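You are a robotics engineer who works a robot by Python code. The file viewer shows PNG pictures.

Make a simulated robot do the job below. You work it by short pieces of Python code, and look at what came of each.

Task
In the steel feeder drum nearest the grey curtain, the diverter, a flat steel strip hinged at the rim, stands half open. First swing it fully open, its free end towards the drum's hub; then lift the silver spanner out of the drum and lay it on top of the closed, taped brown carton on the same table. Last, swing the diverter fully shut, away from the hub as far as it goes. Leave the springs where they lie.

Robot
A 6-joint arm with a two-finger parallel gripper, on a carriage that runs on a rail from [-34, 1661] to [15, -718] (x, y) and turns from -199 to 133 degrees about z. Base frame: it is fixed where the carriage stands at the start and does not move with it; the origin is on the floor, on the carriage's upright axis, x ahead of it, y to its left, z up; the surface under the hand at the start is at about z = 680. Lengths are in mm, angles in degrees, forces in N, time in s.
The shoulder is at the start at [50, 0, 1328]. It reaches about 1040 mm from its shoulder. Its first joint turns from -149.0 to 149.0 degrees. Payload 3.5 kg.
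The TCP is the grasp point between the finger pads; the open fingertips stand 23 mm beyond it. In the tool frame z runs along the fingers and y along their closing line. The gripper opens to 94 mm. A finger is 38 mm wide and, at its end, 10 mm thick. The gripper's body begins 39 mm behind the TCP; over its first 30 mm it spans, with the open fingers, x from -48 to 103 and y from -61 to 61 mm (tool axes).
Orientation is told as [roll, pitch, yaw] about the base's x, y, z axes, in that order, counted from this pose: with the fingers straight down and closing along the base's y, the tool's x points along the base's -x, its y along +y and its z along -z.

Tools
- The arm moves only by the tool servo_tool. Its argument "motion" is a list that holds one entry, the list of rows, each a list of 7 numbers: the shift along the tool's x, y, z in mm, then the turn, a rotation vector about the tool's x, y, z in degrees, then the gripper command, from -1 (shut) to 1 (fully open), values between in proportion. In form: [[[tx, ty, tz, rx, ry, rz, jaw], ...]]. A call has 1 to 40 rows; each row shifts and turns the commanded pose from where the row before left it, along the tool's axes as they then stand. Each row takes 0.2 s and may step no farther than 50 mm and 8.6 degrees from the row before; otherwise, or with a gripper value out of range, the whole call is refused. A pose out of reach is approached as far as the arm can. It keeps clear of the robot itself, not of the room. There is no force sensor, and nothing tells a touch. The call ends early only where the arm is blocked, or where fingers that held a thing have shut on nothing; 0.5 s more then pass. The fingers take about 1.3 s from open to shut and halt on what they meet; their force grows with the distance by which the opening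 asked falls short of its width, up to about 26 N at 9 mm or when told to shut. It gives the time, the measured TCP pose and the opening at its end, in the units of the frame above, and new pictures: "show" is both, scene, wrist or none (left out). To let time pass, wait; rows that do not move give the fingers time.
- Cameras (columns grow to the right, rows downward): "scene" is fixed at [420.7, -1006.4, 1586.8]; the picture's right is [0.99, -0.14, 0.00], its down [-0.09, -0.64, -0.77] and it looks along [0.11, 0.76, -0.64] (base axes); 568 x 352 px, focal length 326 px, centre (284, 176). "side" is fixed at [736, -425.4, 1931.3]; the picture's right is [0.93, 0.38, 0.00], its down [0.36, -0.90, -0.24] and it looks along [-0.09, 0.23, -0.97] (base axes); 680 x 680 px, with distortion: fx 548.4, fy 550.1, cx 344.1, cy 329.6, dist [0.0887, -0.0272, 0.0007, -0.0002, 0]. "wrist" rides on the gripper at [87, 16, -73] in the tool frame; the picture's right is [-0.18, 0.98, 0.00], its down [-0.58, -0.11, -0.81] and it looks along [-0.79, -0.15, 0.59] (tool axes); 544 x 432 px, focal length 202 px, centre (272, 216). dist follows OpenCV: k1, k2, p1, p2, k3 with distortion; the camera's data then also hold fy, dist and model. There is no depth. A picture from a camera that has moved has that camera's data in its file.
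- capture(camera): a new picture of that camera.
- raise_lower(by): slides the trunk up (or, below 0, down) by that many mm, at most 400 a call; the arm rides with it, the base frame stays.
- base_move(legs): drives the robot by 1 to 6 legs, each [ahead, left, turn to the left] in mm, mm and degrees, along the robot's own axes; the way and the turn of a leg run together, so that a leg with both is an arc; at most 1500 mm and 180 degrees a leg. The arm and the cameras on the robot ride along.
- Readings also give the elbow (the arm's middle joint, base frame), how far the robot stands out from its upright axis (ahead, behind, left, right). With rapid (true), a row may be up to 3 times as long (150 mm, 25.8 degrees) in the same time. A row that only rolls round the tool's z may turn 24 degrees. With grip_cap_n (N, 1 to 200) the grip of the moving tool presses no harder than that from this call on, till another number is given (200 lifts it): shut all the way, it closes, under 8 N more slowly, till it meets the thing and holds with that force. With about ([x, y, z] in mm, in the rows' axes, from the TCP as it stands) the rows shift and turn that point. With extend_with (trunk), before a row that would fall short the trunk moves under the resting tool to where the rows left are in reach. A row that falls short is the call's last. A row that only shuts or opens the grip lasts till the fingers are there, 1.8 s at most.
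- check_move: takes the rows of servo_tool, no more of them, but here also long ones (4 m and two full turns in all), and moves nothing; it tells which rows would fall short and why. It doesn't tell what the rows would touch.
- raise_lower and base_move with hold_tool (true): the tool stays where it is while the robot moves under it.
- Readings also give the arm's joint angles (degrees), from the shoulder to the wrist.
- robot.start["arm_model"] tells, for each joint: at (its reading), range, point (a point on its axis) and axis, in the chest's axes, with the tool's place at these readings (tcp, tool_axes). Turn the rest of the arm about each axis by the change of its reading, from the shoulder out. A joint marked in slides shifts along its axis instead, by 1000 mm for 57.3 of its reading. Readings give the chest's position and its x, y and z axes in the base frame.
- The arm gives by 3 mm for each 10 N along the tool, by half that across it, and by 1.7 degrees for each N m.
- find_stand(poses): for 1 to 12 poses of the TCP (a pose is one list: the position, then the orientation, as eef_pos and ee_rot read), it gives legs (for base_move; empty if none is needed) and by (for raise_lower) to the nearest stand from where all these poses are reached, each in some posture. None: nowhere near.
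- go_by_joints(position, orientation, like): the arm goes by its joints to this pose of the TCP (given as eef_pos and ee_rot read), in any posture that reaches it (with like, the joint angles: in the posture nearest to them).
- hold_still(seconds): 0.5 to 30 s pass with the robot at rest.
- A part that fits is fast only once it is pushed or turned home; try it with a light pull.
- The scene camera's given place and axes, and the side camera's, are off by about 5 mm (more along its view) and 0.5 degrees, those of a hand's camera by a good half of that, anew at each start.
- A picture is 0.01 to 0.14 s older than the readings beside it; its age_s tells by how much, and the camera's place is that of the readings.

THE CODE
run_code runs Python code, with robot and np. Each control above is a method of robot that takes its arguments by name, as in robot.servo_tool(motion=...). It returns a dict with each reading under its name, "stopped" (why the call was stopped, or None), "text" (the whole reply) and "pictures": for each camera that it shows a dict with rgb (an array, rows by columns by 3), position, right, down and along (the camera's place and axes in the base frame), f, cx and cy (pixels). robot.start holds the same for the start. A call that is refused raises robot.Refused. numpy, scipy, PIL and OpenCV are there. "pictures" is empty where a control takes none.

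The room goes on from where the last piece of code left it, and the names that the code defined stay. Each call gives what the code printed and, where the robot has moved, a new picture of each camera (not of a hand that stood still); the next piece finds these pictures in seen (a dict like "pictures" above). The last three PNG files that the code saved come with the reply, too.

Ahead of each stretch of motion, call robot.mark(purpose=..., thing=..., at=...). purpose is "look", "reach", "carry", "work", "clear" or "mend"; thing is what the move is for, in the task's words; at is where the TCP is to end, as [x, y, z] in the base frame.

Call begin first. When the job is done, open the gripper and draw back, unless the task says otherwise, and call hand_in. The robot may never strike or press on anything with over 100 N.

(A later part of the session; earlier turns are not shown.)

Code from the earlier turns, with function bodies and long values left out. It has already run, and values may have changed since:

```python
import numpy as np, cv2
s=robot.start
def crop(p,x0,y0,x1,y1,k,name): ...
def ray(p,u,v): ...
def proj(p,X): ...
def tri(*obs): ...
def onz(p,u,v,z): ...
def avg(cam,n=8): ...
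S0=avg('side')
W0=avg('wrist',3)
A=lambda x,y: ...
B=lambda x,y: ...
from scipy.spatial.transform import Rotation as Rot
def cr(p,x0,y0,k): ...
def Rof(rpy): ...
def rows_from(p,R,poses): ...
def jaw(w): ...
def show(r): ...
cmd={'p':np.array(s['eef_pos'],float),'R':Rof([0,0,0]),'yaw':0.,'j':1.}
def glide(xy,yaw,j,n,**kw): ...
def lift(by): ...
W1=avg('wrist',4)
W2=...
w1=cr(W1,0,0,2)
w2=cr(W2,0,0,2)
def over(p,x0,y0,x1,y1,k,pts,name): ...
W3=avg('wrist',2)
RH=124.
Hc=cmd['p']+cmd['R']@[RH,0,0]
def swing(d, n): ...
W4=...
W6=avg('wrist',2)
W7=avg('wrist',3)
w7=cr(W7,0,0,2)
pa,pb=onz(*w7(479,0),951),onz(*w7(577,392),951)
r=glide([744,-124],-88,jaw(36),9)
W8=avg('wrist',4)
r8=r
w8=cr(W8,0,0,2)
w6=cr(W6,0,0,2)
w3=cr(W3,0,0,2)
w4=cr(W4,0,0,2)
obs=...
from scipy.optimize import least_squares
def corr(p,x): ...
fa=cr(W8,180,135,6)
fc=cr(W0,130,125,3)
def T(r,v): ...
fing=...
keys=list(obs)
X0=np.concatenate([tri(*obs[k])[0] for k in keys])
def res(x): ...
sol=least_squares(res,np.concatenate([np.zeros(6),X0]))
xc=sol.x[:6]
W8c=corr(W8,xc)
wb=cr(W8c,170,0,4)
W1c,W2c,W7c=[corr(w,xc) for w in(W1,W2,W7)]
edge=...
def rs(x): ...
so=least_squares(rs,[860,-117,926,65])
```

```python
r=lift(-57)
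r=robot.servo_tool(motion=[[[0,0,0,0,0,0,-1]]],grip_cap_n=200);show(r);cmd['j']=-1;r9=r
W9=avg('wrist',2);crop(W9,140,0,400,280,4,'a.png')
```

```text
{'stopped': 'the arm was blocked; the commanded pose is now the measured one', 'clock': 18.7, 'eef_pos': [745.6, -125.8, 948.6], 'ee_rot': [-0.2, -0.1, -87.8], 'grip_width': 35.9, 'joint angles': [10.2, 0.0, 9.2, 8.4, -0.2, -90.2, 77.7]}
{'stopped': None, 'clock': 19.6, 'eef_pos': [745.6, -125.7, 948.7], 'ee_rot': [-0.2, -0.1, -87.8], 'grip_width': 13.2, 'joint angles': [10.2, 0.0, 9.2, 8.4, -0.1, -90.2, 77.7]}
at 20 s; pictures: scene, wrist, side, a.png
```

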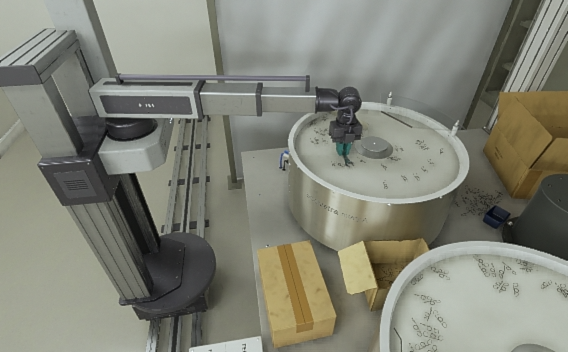

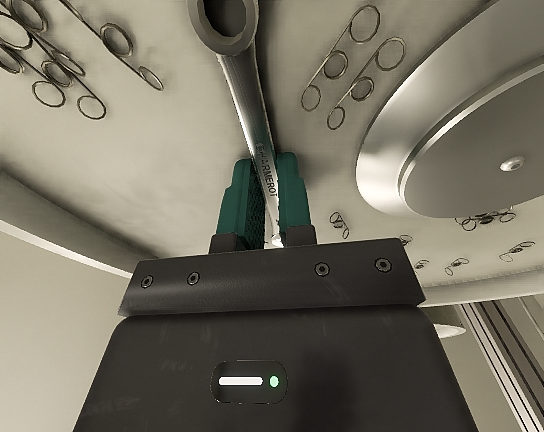

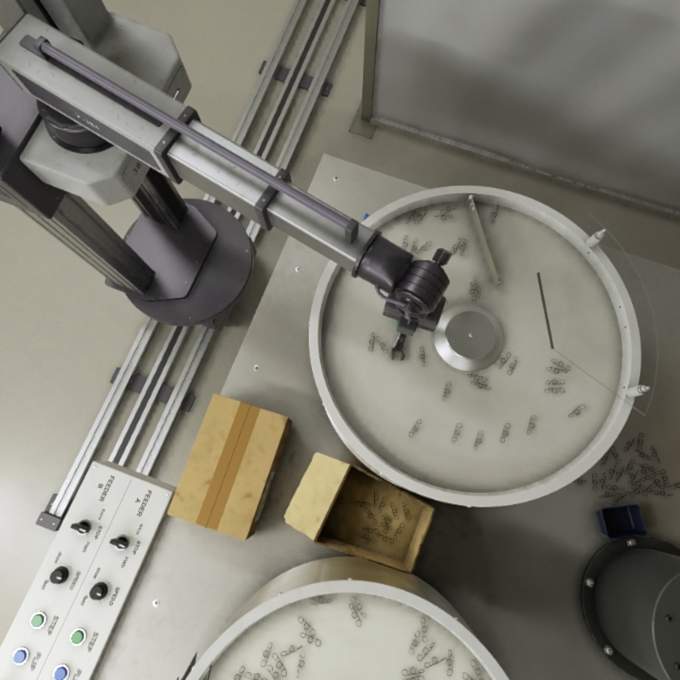

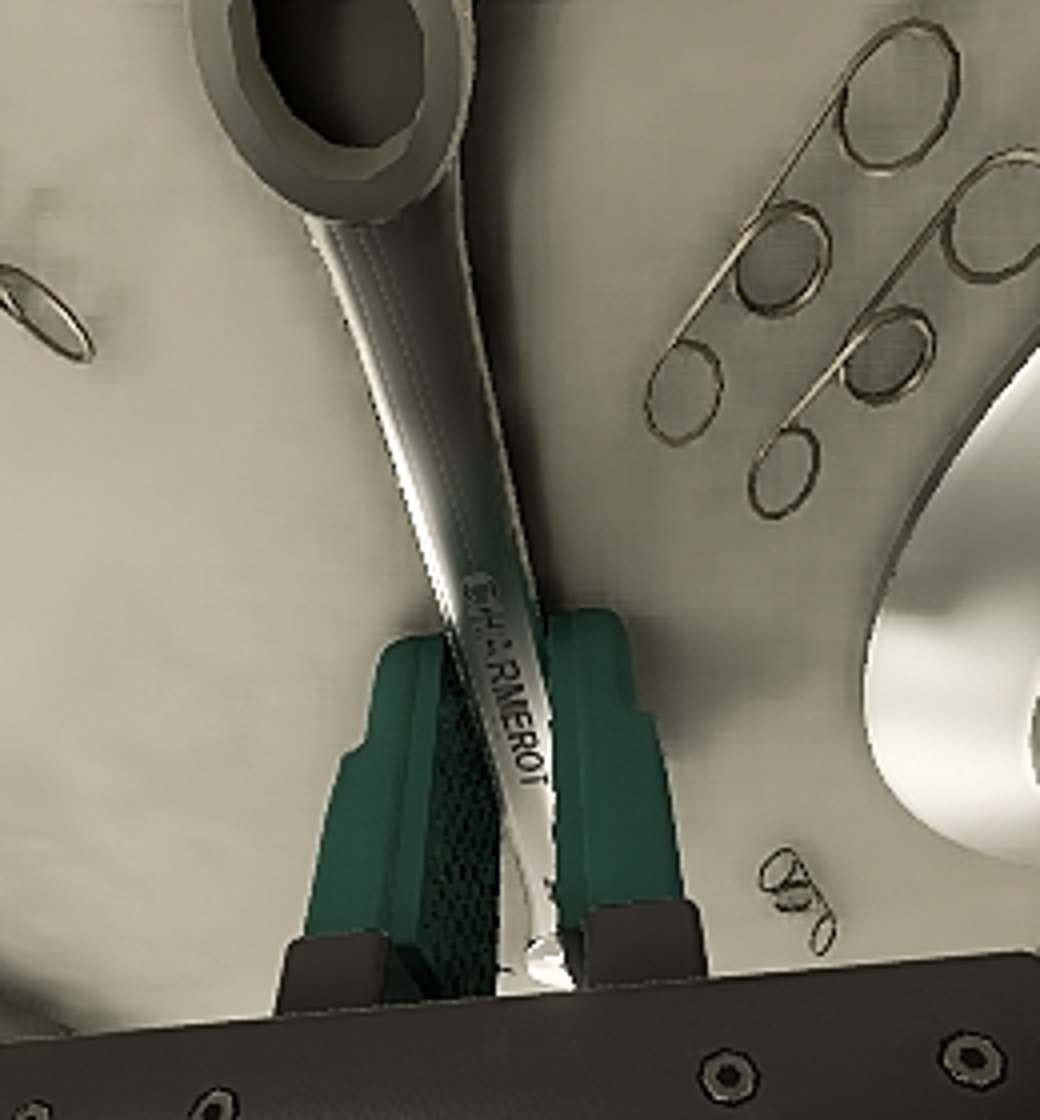

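```python
cmd.update(p=np.array(r['eef_pos'],float),R=Rof(r['ee_rot']),yaw=r['ee_rot'][2])
robot.mark(purpose='carry',thing='silver spanner',at=[516.5,-504,805])
r=lift(65)
W10=avg('wrist',2);crop(W10,140,0,400,280,3,'a.png')
if r['stopped'] is None and r['grip_width']>10:
    print(robot.check_move(motion=[rows_from(cmd['p'],cmd['R'],[([516.5,-504,cmd['p'][2]],Rof([0,0,-85.7]),-1)])])['text'])
    r=glide([516.5,-504],-85.7,-1,17)
    W11=avg('wrist',3);crop(W11,0,0,544,432,2,'b.png')
    if r['stopped'] is None and r['grip_width']>10:
        r=lift(840-r['eef_pos'][2])
        W12=avg('wrist',3);crop(W12,0,0,544,432,2,'c.png');r12=r;S12=avg('side',3);C12=avg('scene',3)
```

```text
{'stopped': None, 'clock': 21.0, 'eef_pos': [744.4, -125.7, 1014.3], 'ee_rot': [-0.2, -0.1, -87.8], 'grip_width': 13.2, 'joint angles': [10.2, 0.0, 9.2, 8.4, -0.1, -90.2, 77.7]}
every row is in reach
{'stopped': None, 'clock': 24.6, 'eef_pos': [515.9, -502.9, 1014.7], 'ee_rot': [-0.1, 0.1, -85.7], 'grip_width': 13.2, 'joint angles': [47.3, 0.0, 8.5, 7.9, 0.0, -90.2, 38.4]}
{'stopped': None, 'clock': 26.9, 'eef_pos': [514.5, -503.6, 840.5], 'ee_rot': [-0.1, 0.1, -85.7], 'grip_width': 13.2, 'joint angles': [47.3, 0.0, 8.5, 7.9, 0.0, -90.2, 38.4]}
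at 27 s; pictures: scene, wrist, side, a.png, b.png, c.png
```

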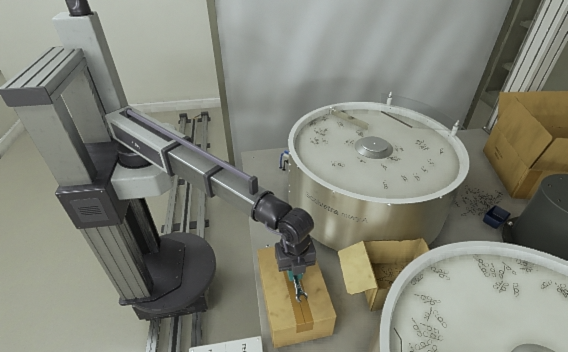

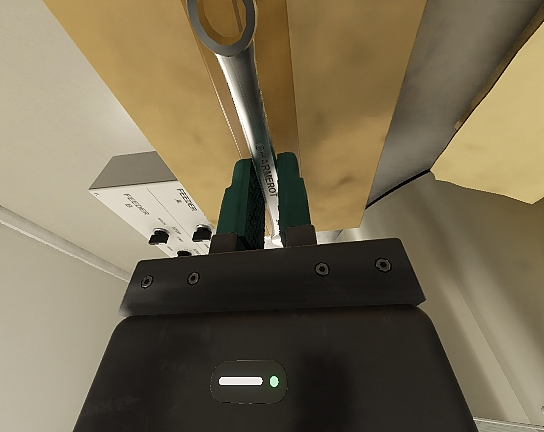

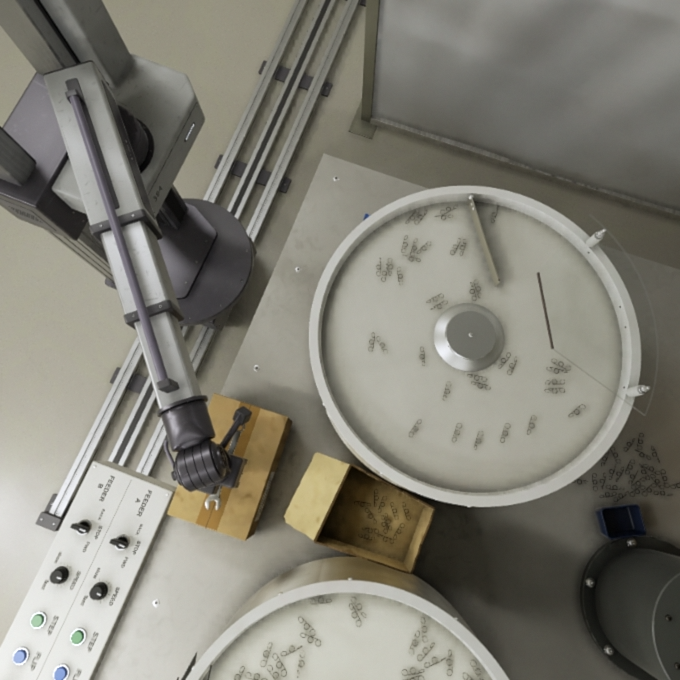

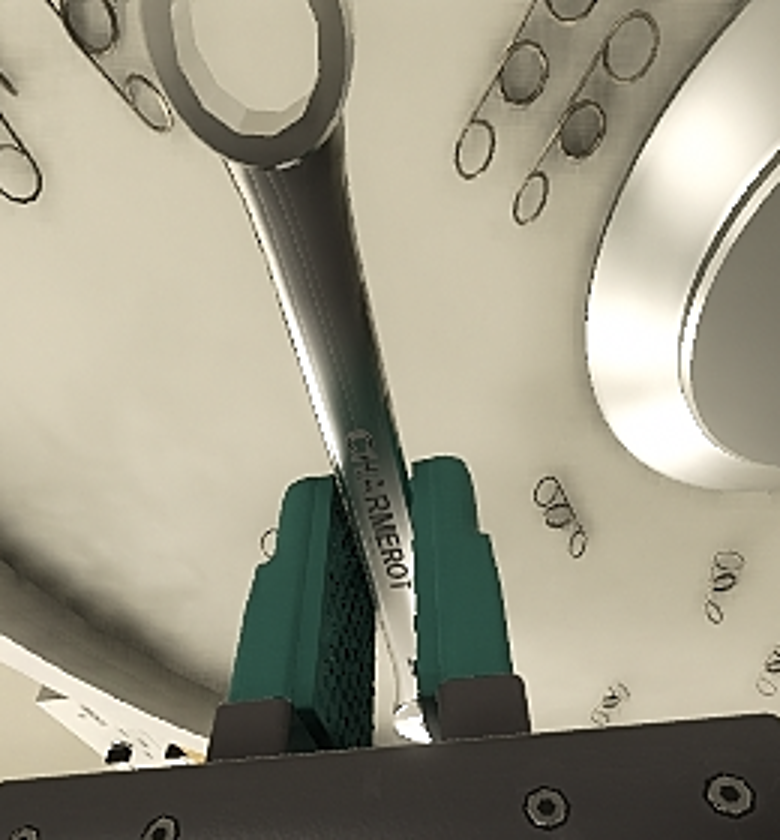

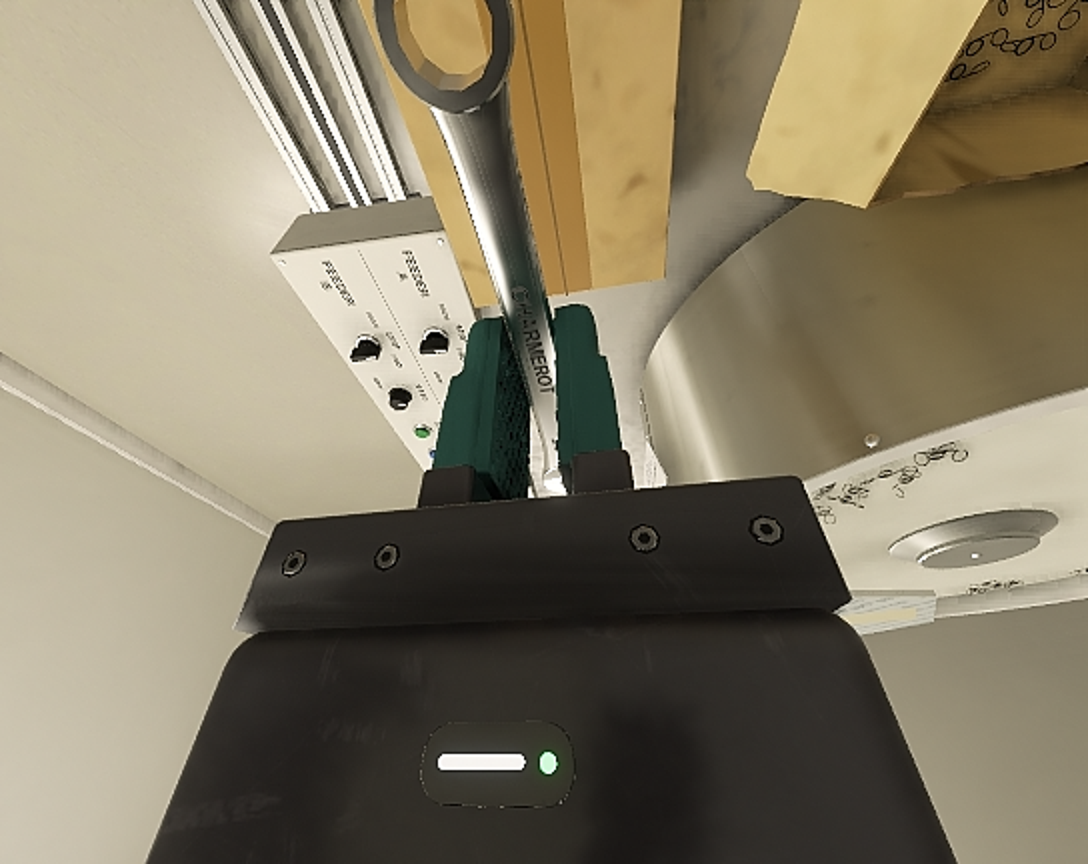

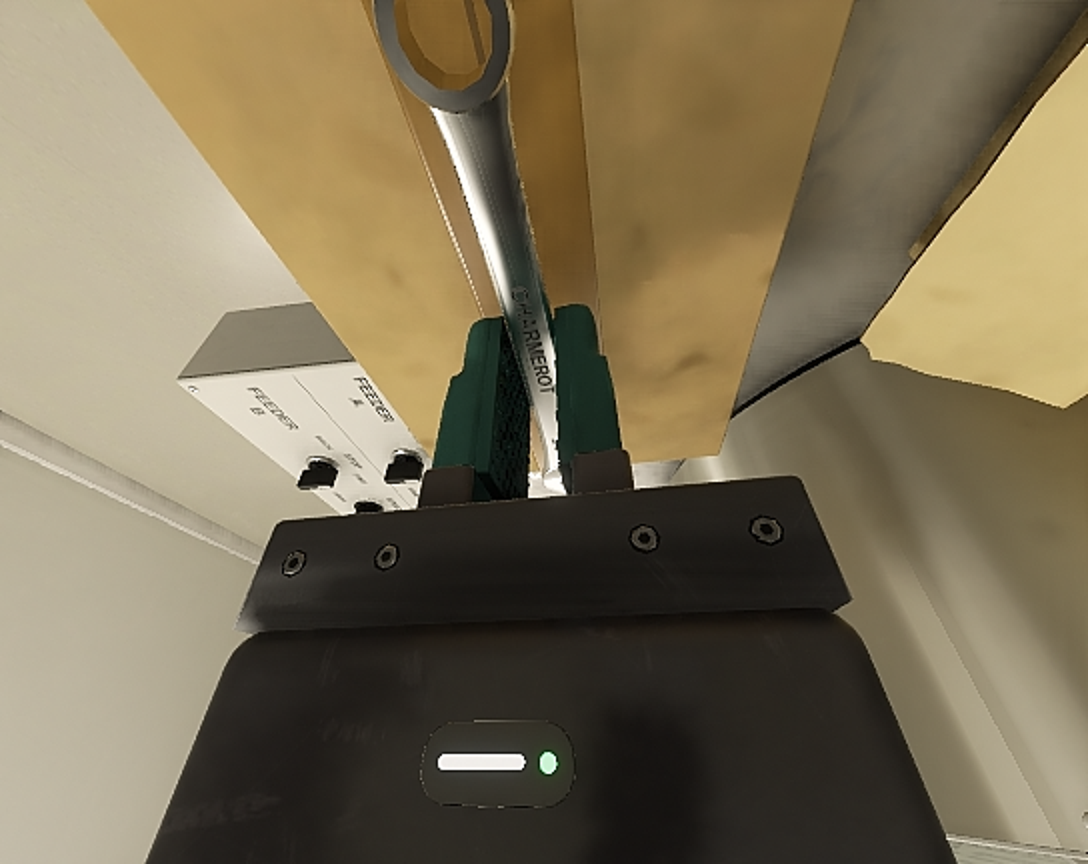

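```python
for x in (np.zeros(6),xc):
    u=cr(corr(W11,x),0,0,2);v=cr(corr(W12,x),0,0,2);w=cr(corr(W0,x),130,20,6)
    print(tri(u(665,279),v(722,455)),tri(u(665,279),v(722,455),w(368,816)))
    print(tri(u(634,181),v(688,362)),tri(u(634,181),v(688,362),w(500,728)))
    for z in (776,779,782): print(z,onz(*u(681,0),z),onz(*u(665,279),z),onz(*v(853,0),z),onz(*v(722,455),z),'|',onz(*v(85,0),z),onz(*v(400,420),z),onz(*u(358,0),z),onz(*u(474,307),z))
```

```text
(array([ 603.4, -622.1,  784.1]), [1.4, 1.4]) (array([ 603.8, -621.9,  785.1]), [1.9, 1.3, 1.6])
(array([ 571.4, -542.8,  786. ]), [0.3, 0.3]) (array([ 572.2, -544.2,  786.6]), [1.8, 1.5, 3.1])
776 [ 591.7 -460.6  776. ] [ 604.2 -628.1  776. ] [ 593.7 -439.4  776. ] [ 609.7 -634.5  776. ] | [ 416. -420.  776.] [ 426.5 -580.   776. ] [ 420.6 -441.6  776. ] [ 433.4 -638.2  776. ]
779 [ 591.1 -460.2  779. ] [ 603.4 -626.1  779. ] [ 592.1 -438.9  779. ] [ 607.8 -629.7  779. ] | [ 418.3 -419.9  779. ] [ 428.6 -576.4  779. ] [ 421.6 -441.4  779. ] [ 434.3 -636.1  779. ]
782 [ 590.4 -459.7  782. ] [ 602.7 -624.1  782. ] [ 590.6 -438.4  782. ] [ 606.  -624.9  782. ] | [ 420.7 -419.8  782. ] [ 430.8 -572.8  782. ] [ 422.6 -441.1  782. ] [ 435.2 -633.9  782. ]
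(array([ 606.7, -622.1,  783.1]), [1.4, 1.4]) (array([ 606.4, -621.2,  783.7]), [1.5, 1.4, 0.4])
(array([ 574.8, -542.7,  784.3]), [0.4, 0.4]) (array([ 575.2, -543.8,  783.8]), [0.9, 0.6, 1.2])
776 [ 594.8 -460.1  776. ] [ 607.2 -627.5  776. ] [ 596.4 -438.3  776. ] [ 612.5 -633.   776. ] | [ 420.2 -418.8  776. ] [ 430. -578.  776.] [ 424.3 -440.9  776. ] [ 436.7 -637.3  776. ]
779 [ 594.2 -459.6  779. ] [ 606.4 -625.4  779. ] [ 594.9 -437.8  779. ] [ 610.6 -628.2  779. ] | [ 422.5 -418.7  779. ] [ 432.1 -574.4  779. ] [ 425.3 -440.7  779. ] [ 437.5 -635.1  779. ]
782 [ 593.5 -459.2  782. ] [ 605.7 -623.4  782. ] [ 593.3 -437.3  782. ] [ 608.7 -623.3  782. ] | [ 424.9 -418.6  782. ] [ 434.3 -570.8  782. ] [ 426.3 -440.4  782. ] [ 438.4 -633.   782. ]
at 27 s; pictures: none, as the robot has not moved
```

```python
r=lift(-34)
W13=avg('wrist',3);crop(W13,0,0,544,432,2,'a.png');C13=avg('scene',3);crop(C13,245,230,350,352,8,'b.png')
```

```text
{'stopped': 'the arm was blocked; the commanded pose is now the measured one', 'clock': 28.1, 'eef_pos': [514.7, -504.0, 808.0], 'ee_rot': [-0.1, 0.0, -85.7], 'grip_width': 13.2, 'joint angles': [47.3, 0.0, 8.5, 7.9, -0.1, -90.1, 38.4]}
at 28 s; pictures: scene, wrist, side, a.png, b.png
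```

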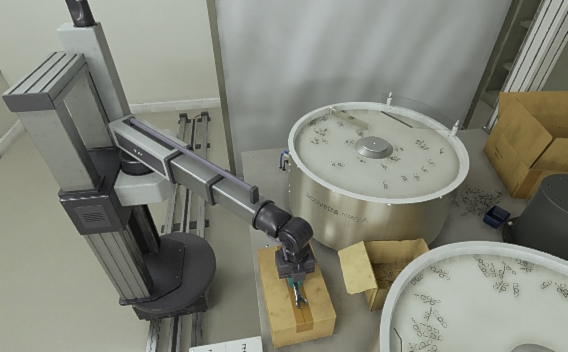

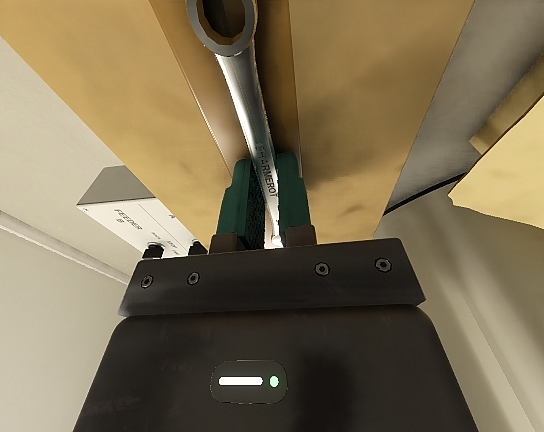

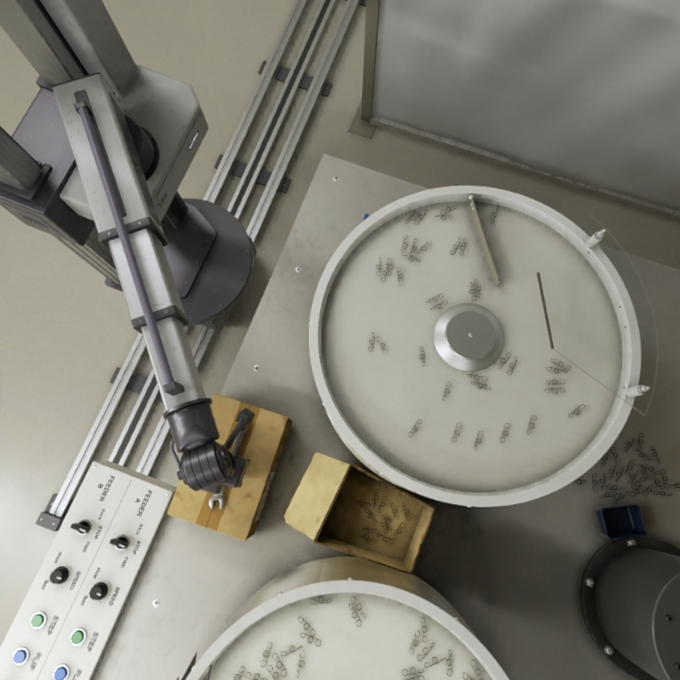

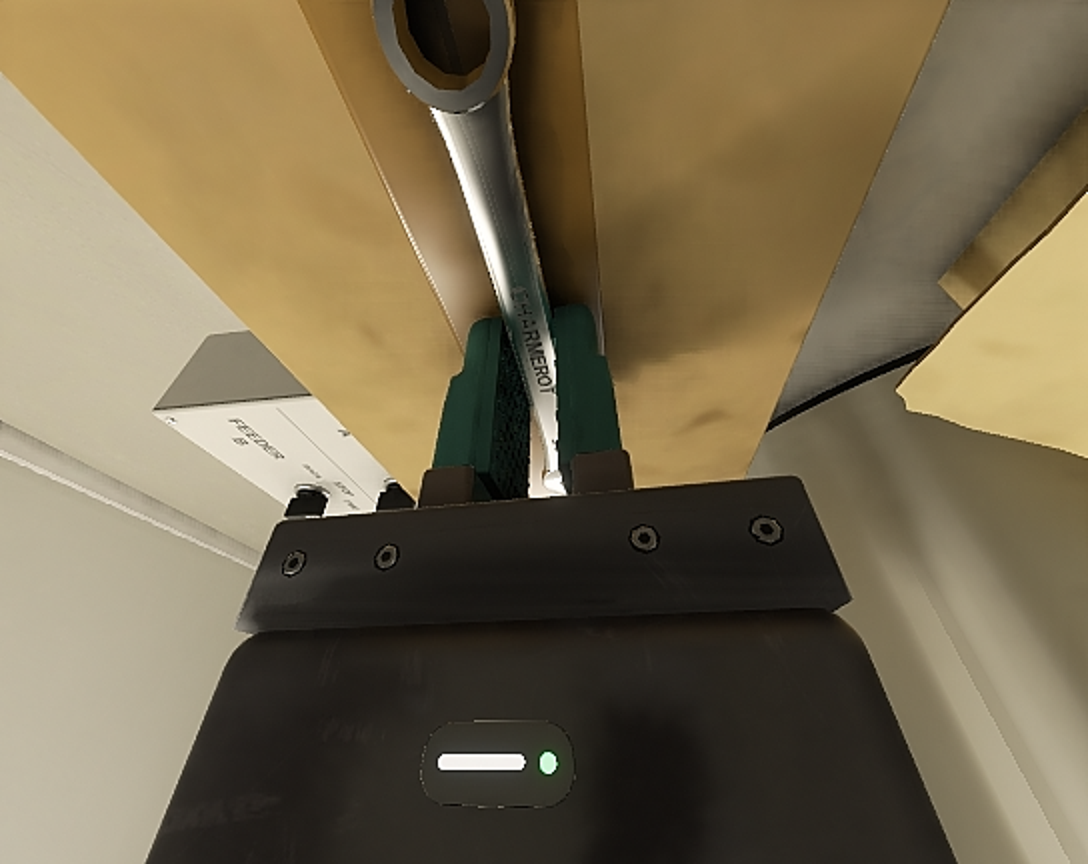

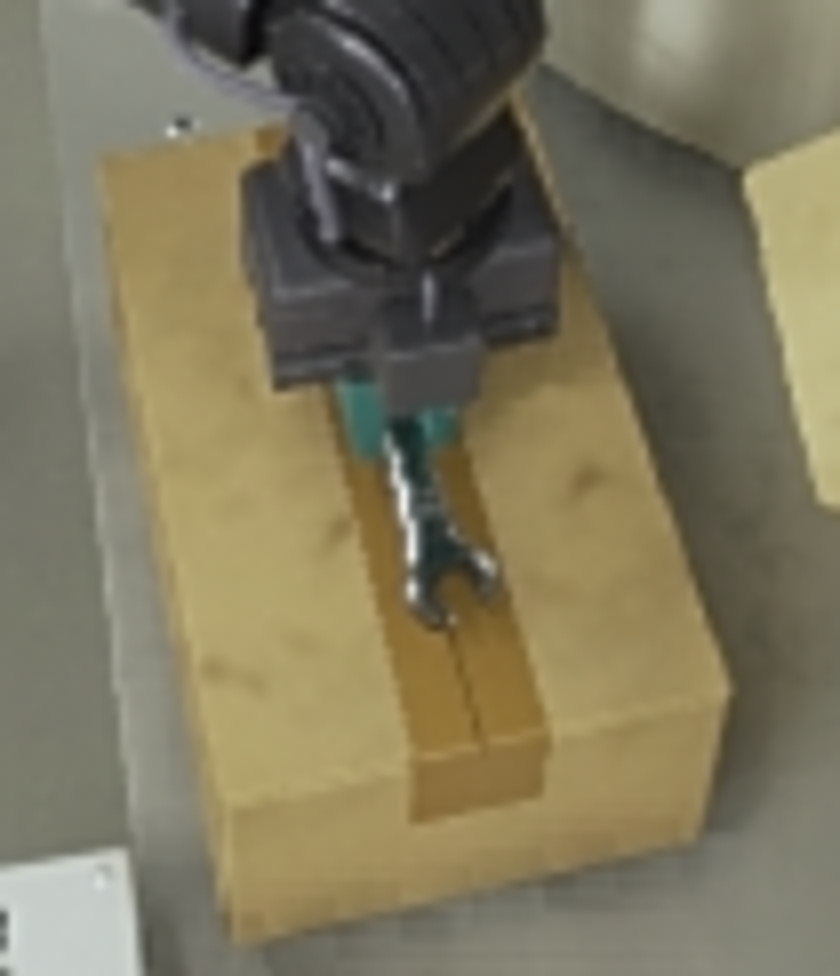

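```python
cmd.update(p=np.array(r['eef_pos'],float),R=Rof(r['ee_rot']),yaw=r['ee_rot'][2])
robot.mark(purpose='clear',thing='silver spanner',at=[514.7,-504,1011])
r=robot.servo_tool(motion=[[[0,0,0,0,0,0,jaw(36)]]]);show(r);cmd['j']=jaw(36)
if r['grip_width']>30:
    r=lift(203)
    W14=avg('wrist',2);crop(W14,0,0,544,432,2,'a.png')
    g=Hc[:2]+RH*np.array([np.cos(np.radians(-54.1)),np.sin(np.radians(-54.1))]);print(g)
    robot.mark(purpose='reach',thing='diverter',at=[float(g[0]),float(g[1]),961])
    r=glide(g,-54.1,jaw(36),21)
    W15=avg('wrist',3);crop(W15,0,0,544,432,2,'b.png');r15=r
```

```text
{'stopped': None, 'clock': 28.9, 'eef_pos': [514.7, -504.0, 808.0], 'ee_rot': [-0.1, 0.0, -85.7], 'grip_width': 36.5, 'joint angles': [47.3, 0.0, 8.5, 7.9, -0.1, -90.1, 38.4]}
{'stopped': None, 'clock': 31.8, 'eef_pos': [515.2, -504.3, 1009.5], 'ee_rot': [-0.1, 0.0, -85.7], 'grip_width': 36.5, 'joint angles': [47.3, 0.0, 8.5, 7.9, -0.1, -90.1, 38.4]}
[847.03413343  39.98745683]
{'stopped': None, 'clock': 36.6, 'eef_pos': [847.6, 41.0, 1010.6], 'ee_rot': [0.0, 0.5, -53.8], 'grip_width': 36.5, 'joint angles': [-2.9, 0.0, 11.7, 11.2, 0.3, -90.2, 56.8]}
at 37 s; pictures: scene, wrist, side, a.png, b.png
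```

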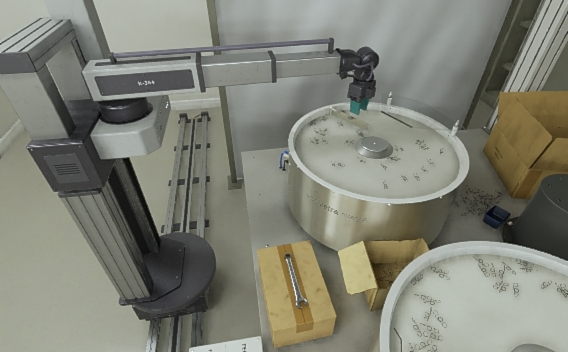

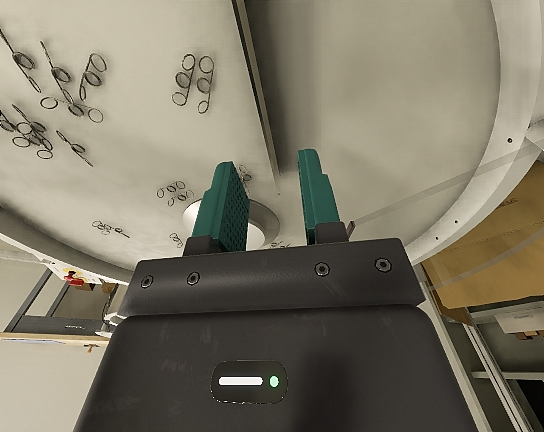

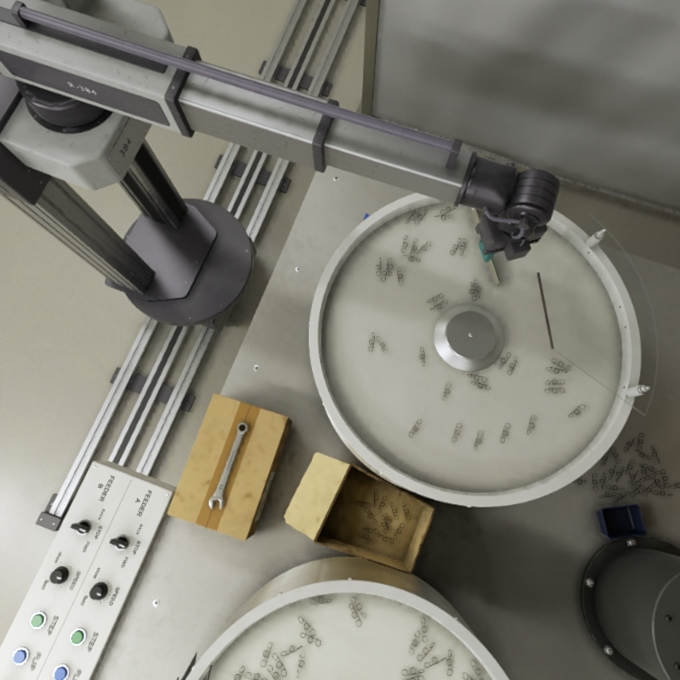

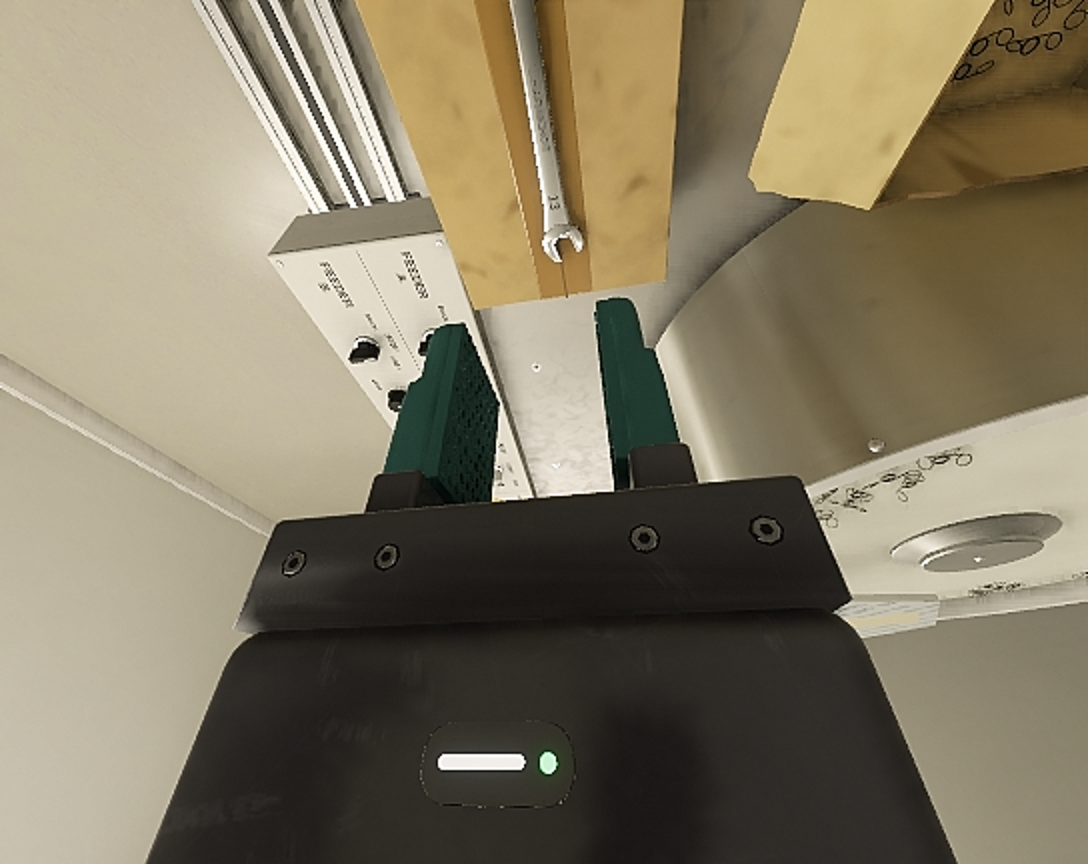

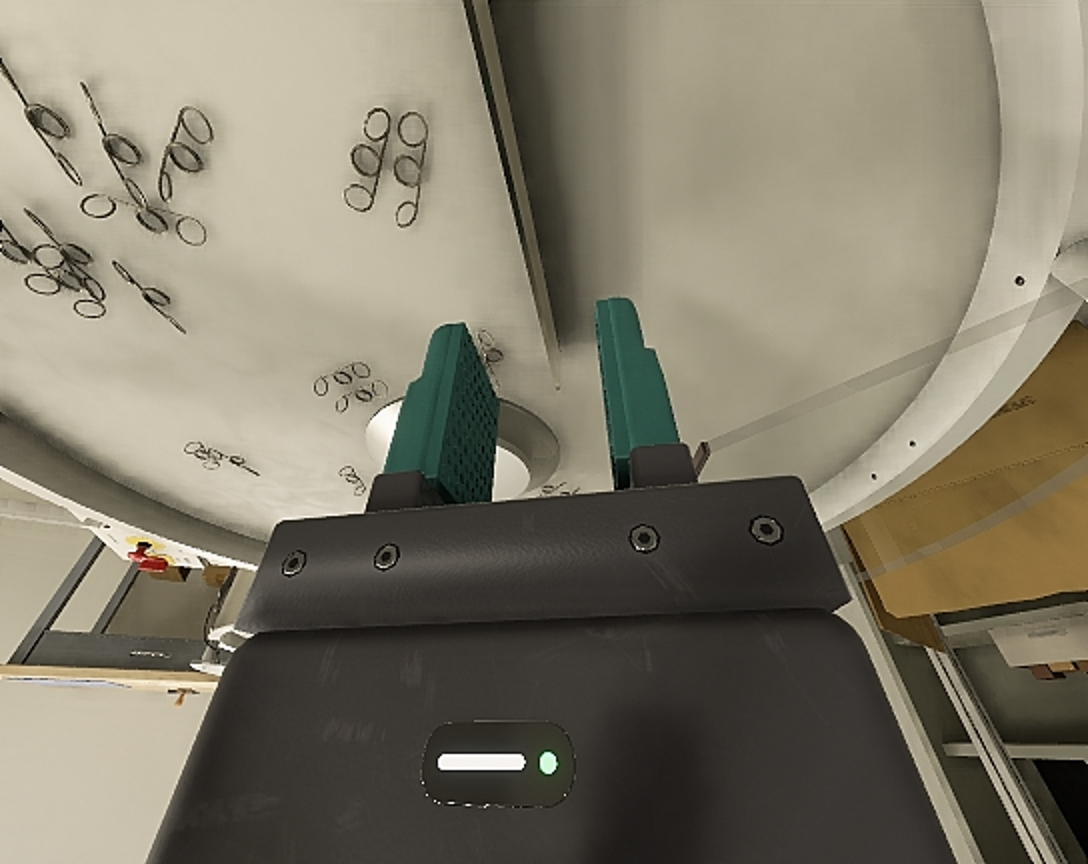

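```python
sp=onz(*cr(S0,440,180,8)(425,340),928);print('spring by the hinge',sp,np.degrees(np.arctan2(sp[1]-Hc[1],sp[0]-Hc[0])))
r=lift(-49)
r=robot.servo_tool(motion=[[[0,0,0,0,0,0,-1]]],grip_cap_n=8);show(r);cmd['j']=-1
e0=cmd['R'].T@(np.array(r['eef_pos'])-cmd['p']);print(e0)
if r['stopped'] is None and 1<r['grip_width']<6:
    robot.mark(purpose='work',thing='diverter',at=[882,78,961])
    r,e=swing(18,8)
    base=min(e[1],e0[1])
    for i in range(12):
        if r['stopped'] or e[1]<max(base-1.7,-3) or r['grip_width']>3.9: break
        r,e=swing(1.5,1)
W16=avg('wrist',2);crop(W16,0,0,544,432,2,'a.png')
```

```text
spring by the hinge [830.1 120.3 928. ] -19.84728325445863
{'stopped': None, 'clock': 37.6, 'eef_pos': [847.5, 41.4, 960.4], 'ee_rot': [0.0, 0.5, -53.8], 'grip_width': 36.5, 'joint angles': [-2.9, 0.0, 11.7, 11.1, 0.3, -90.2, 56.8]}
{'stopped': None, 'clock': 39.9, 'eef_pos': [846.7, 40.7, 959.6], 'ee_rot': [0.1, 0.4, -53.7], 'grip_width': 3.0, 'joint angles': [-2.9, 0.0, 11.7, 11.1, 0.3, -90.2, 56.6]}
[0.77311625 0.14715363 2.4       ]
-36.1 dev [ 0.3  0.2 -0.5] [-0.1, 0.1, -36.2] 3.0 None 41.8
-34.6 dev [ 0.  -0.3 -0.4] [-0.1, 0.1, -34.8] 3.0 None 42.4
-33.1 dev [-0.1  0.3 -0.5] [-0.1, 0.1, -33.3] 3.0 None 42.9
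-31.6 dev [-0.   0.4  0.7] [-0.1, 0.1, -31.8] 3.0 None 43.4
-30.1 dev [ 0.2  0.7 -0.8] [-0.1, 0.1, -30.3] 3.0 None 44.0
-28.6 dev [ 0.2 -2.  -0.8] [-0.2, 0.2, -29.4] 3.3 None 44.5
at 44 s; pictures: scene, wrist, side, a.png
```

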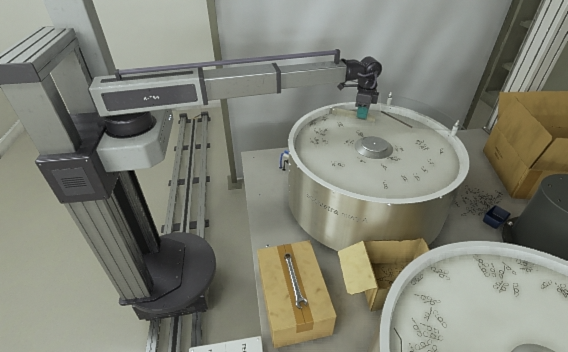

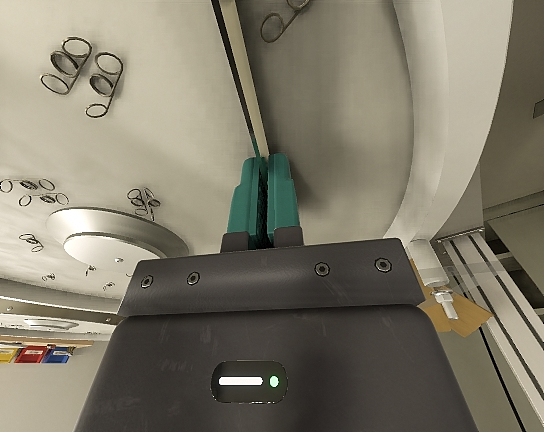

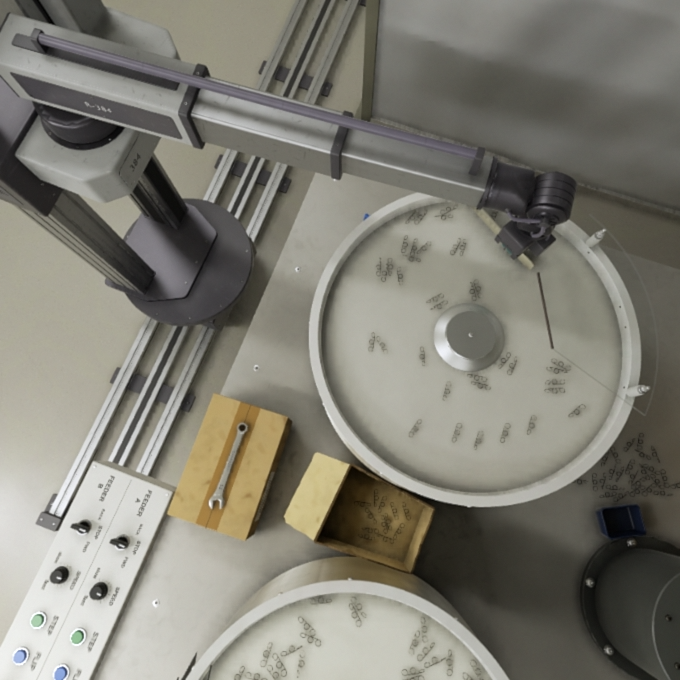

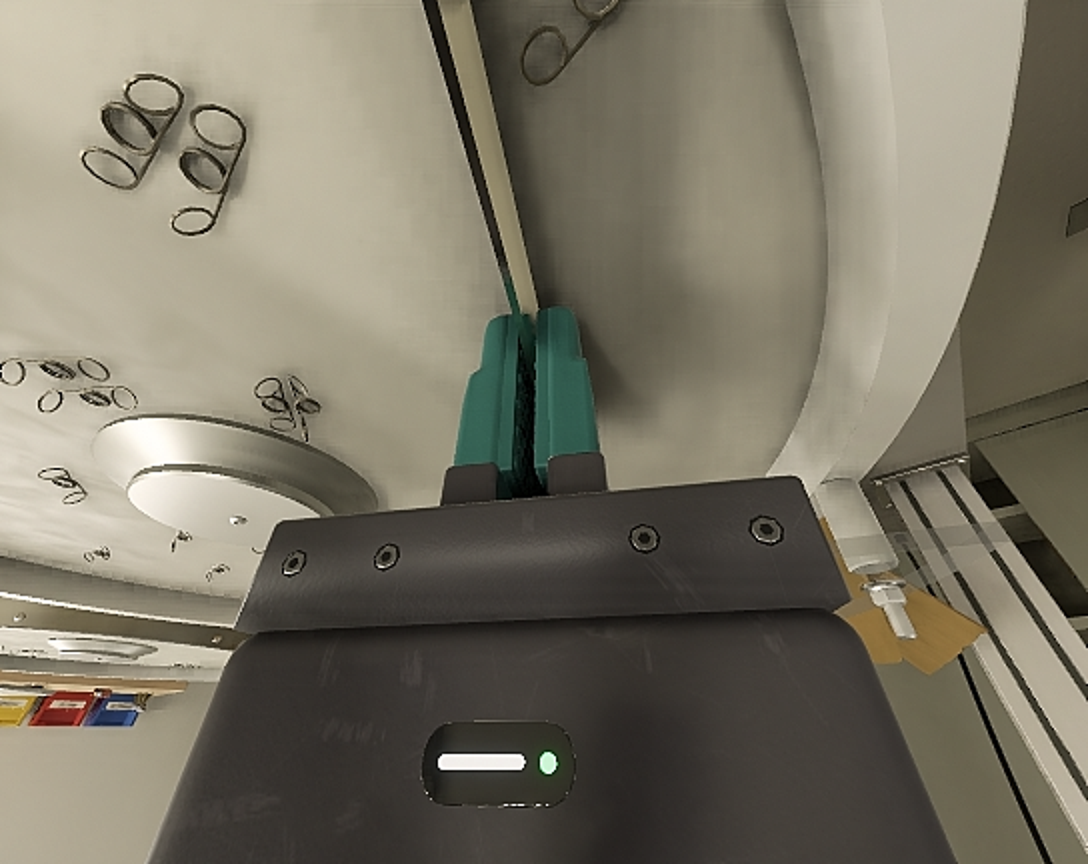

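```python
robot.mark(purpose='clear',thing='diverter',at=[float(cmd['p'][0]),float(cmd['p'][1]),1080])
r=robot.servo_tool(motion=[[[0,0,0,0,0,0,jaw(36)]]]);show(r);cmd['j']=jaw(36)
print('dev',(cmd['R'].T@(np.array(r['eef_pos'])-cmd['p'])).round(1))
W17=avg('wrist',2);crop(W17,0,0,544,432,2,'a.png')
if r['grip_width']>30:
    r=lift(120)
    W18=avg('wrist',2);crop(W18,0,0,544,432,2,'b.png')
```

```text
{'stopped': None, 'clock': 45.4, 'eef_pos': [884.0, 82.8, 961.0], 'ee_rot': [-0.2, 0.1, -28.3], 'grip_width': 36.4, 'joint angles': [-5.7, 0.0, 12.9, 12.3, -0.1, -90.2, 34.0]}
dev [0.1 1.9 1. ]
{'stopped': None, 'clock': 47.3, 'eef_pos': [884.3, 82.3, 1080.9], 'ee_rot': [-0.2, 0.2, -28.3], 'grip_width': 36.4, 'joint angles': [-5.7, 0.0, 12.8, 12.3, -0.1, -90.2, 34.0]}
at 47 s; pictures: scene, wrist, side, a.png, b.png
```

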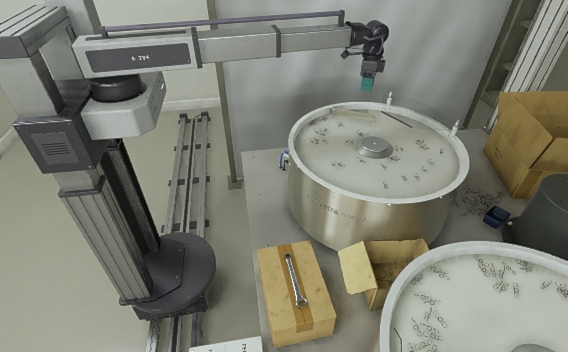

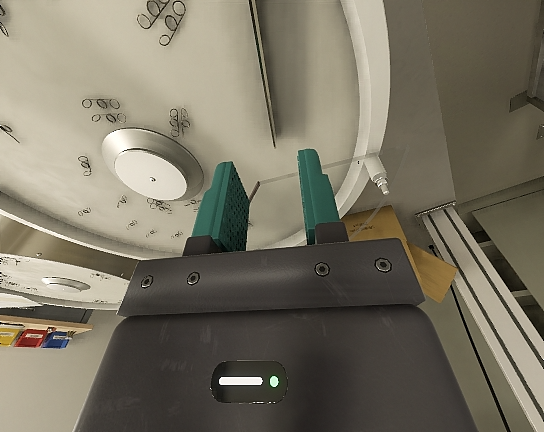

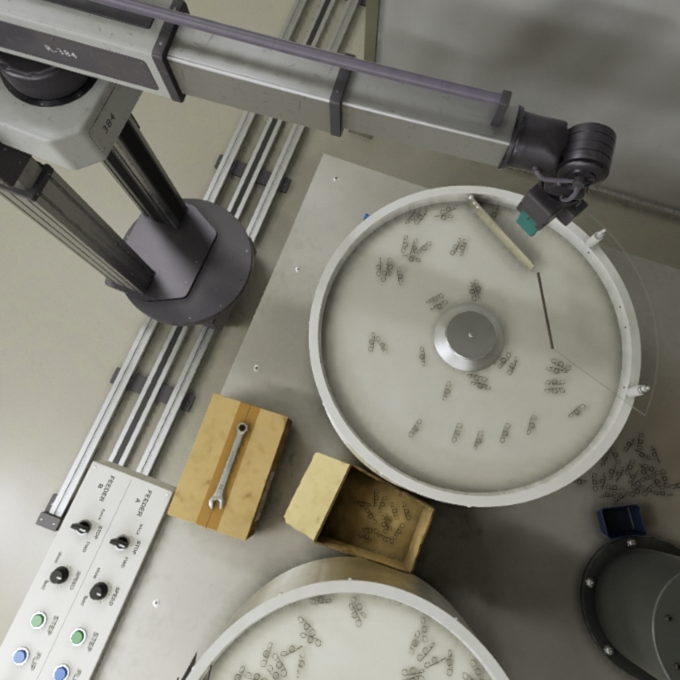

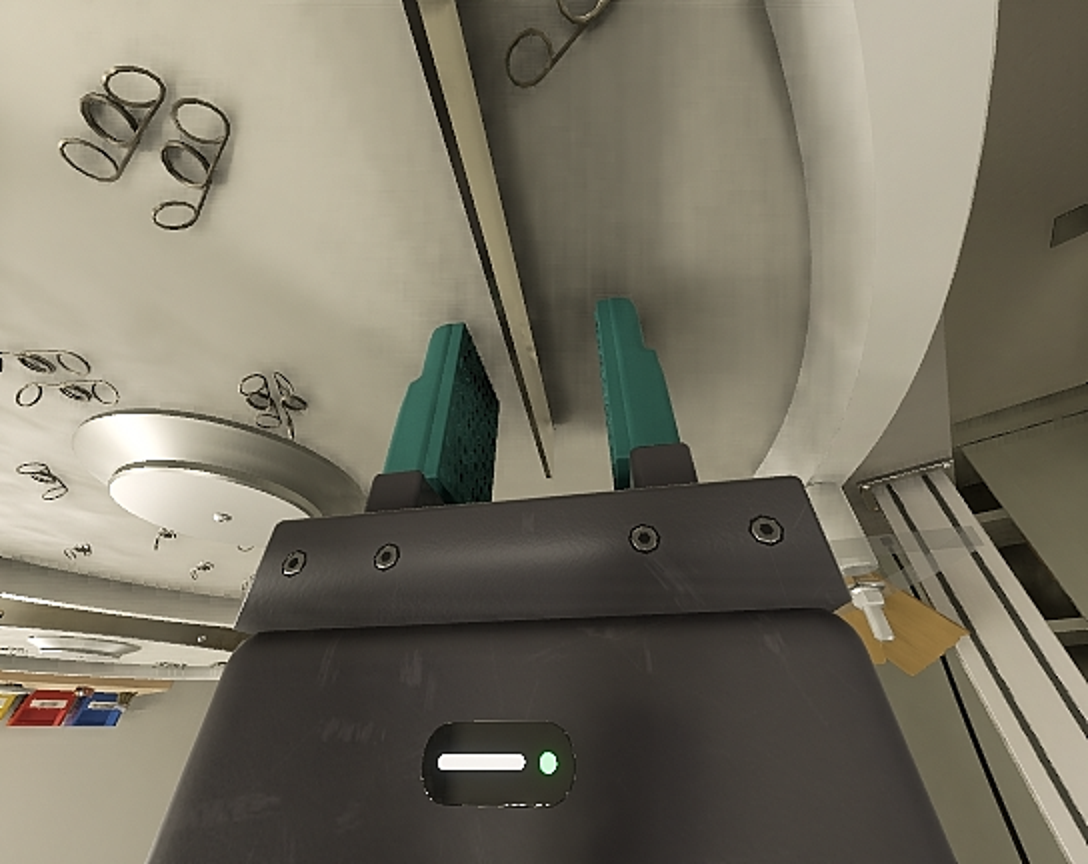

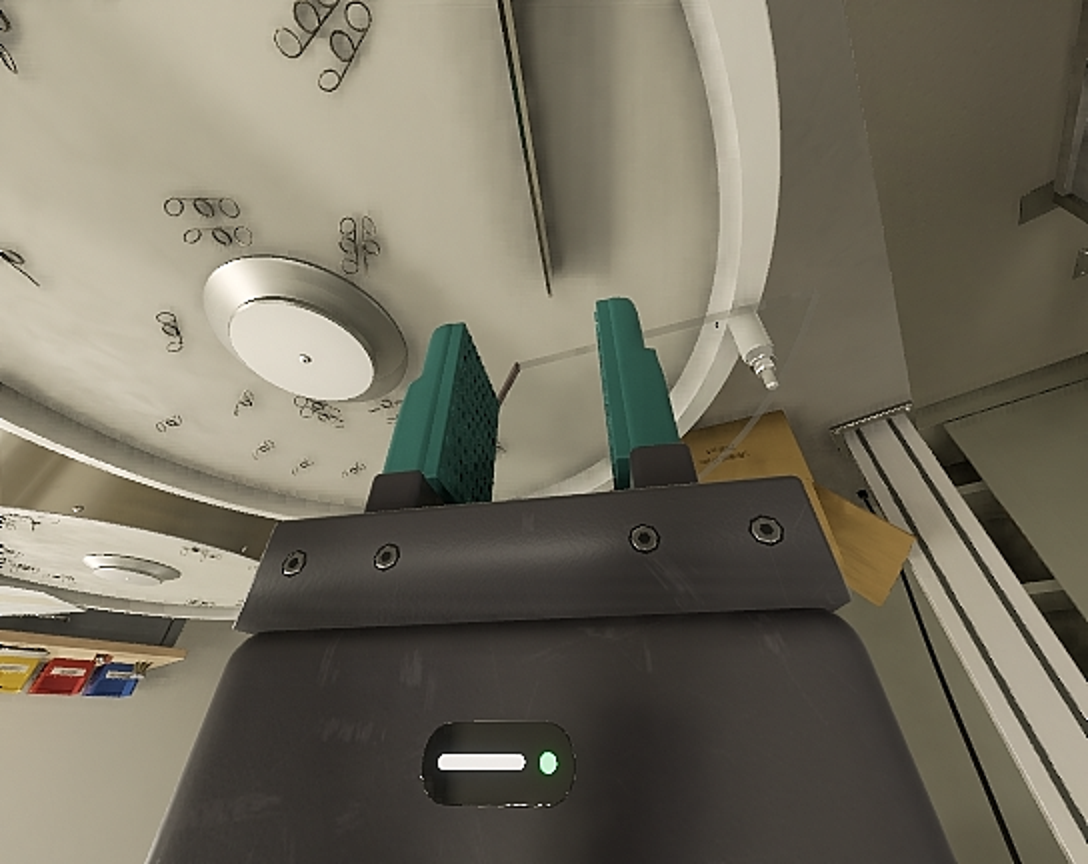

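```python
w=cr(W18,0,0,2);pa,pb=onz(*w(501,0),951),onz(*w(550,295),951);print(pa,pb,np.degrees(np.arctan2(*(pb-pa)[1::-1])))
robot.mark(purpose='clear',thing='diverter',at=[560,50,1080])
r=glide([560,50],cmd['yaw'],1,12)
S9=avg('side',8)
a_=S0['rgb'].astype(float).mean(2);b_=S9['rgb'].astype(float).mean(2);b_*=a_[380:470,400:560].mean()/b_[380:470,400:560].mean()
crop(np.clip(np.stack([a_,b_,b_],2),0,255).astype(np.uint8),150,170,680,600,2,'a.png')
crop(S9,300,170,660,520,3,'b.png')
```

```text
[822.6 109.7 951. ] [925.7  49.9 951. ] -30.114564826351256
{'stopped': None, 'clock': 50.1, 'eef_pos': [560.8, 50.6, 1081.2], 'ee_rot': [0.3, -0.3, -28.7], 'grip_width': 92.8, 'joint angles': [-5.7, 0.0, 3.5, 3.0, 0.1, -89.8, 34.4]}
at 50 s; pictures: scene, wrist, side, a.png, b.png
```

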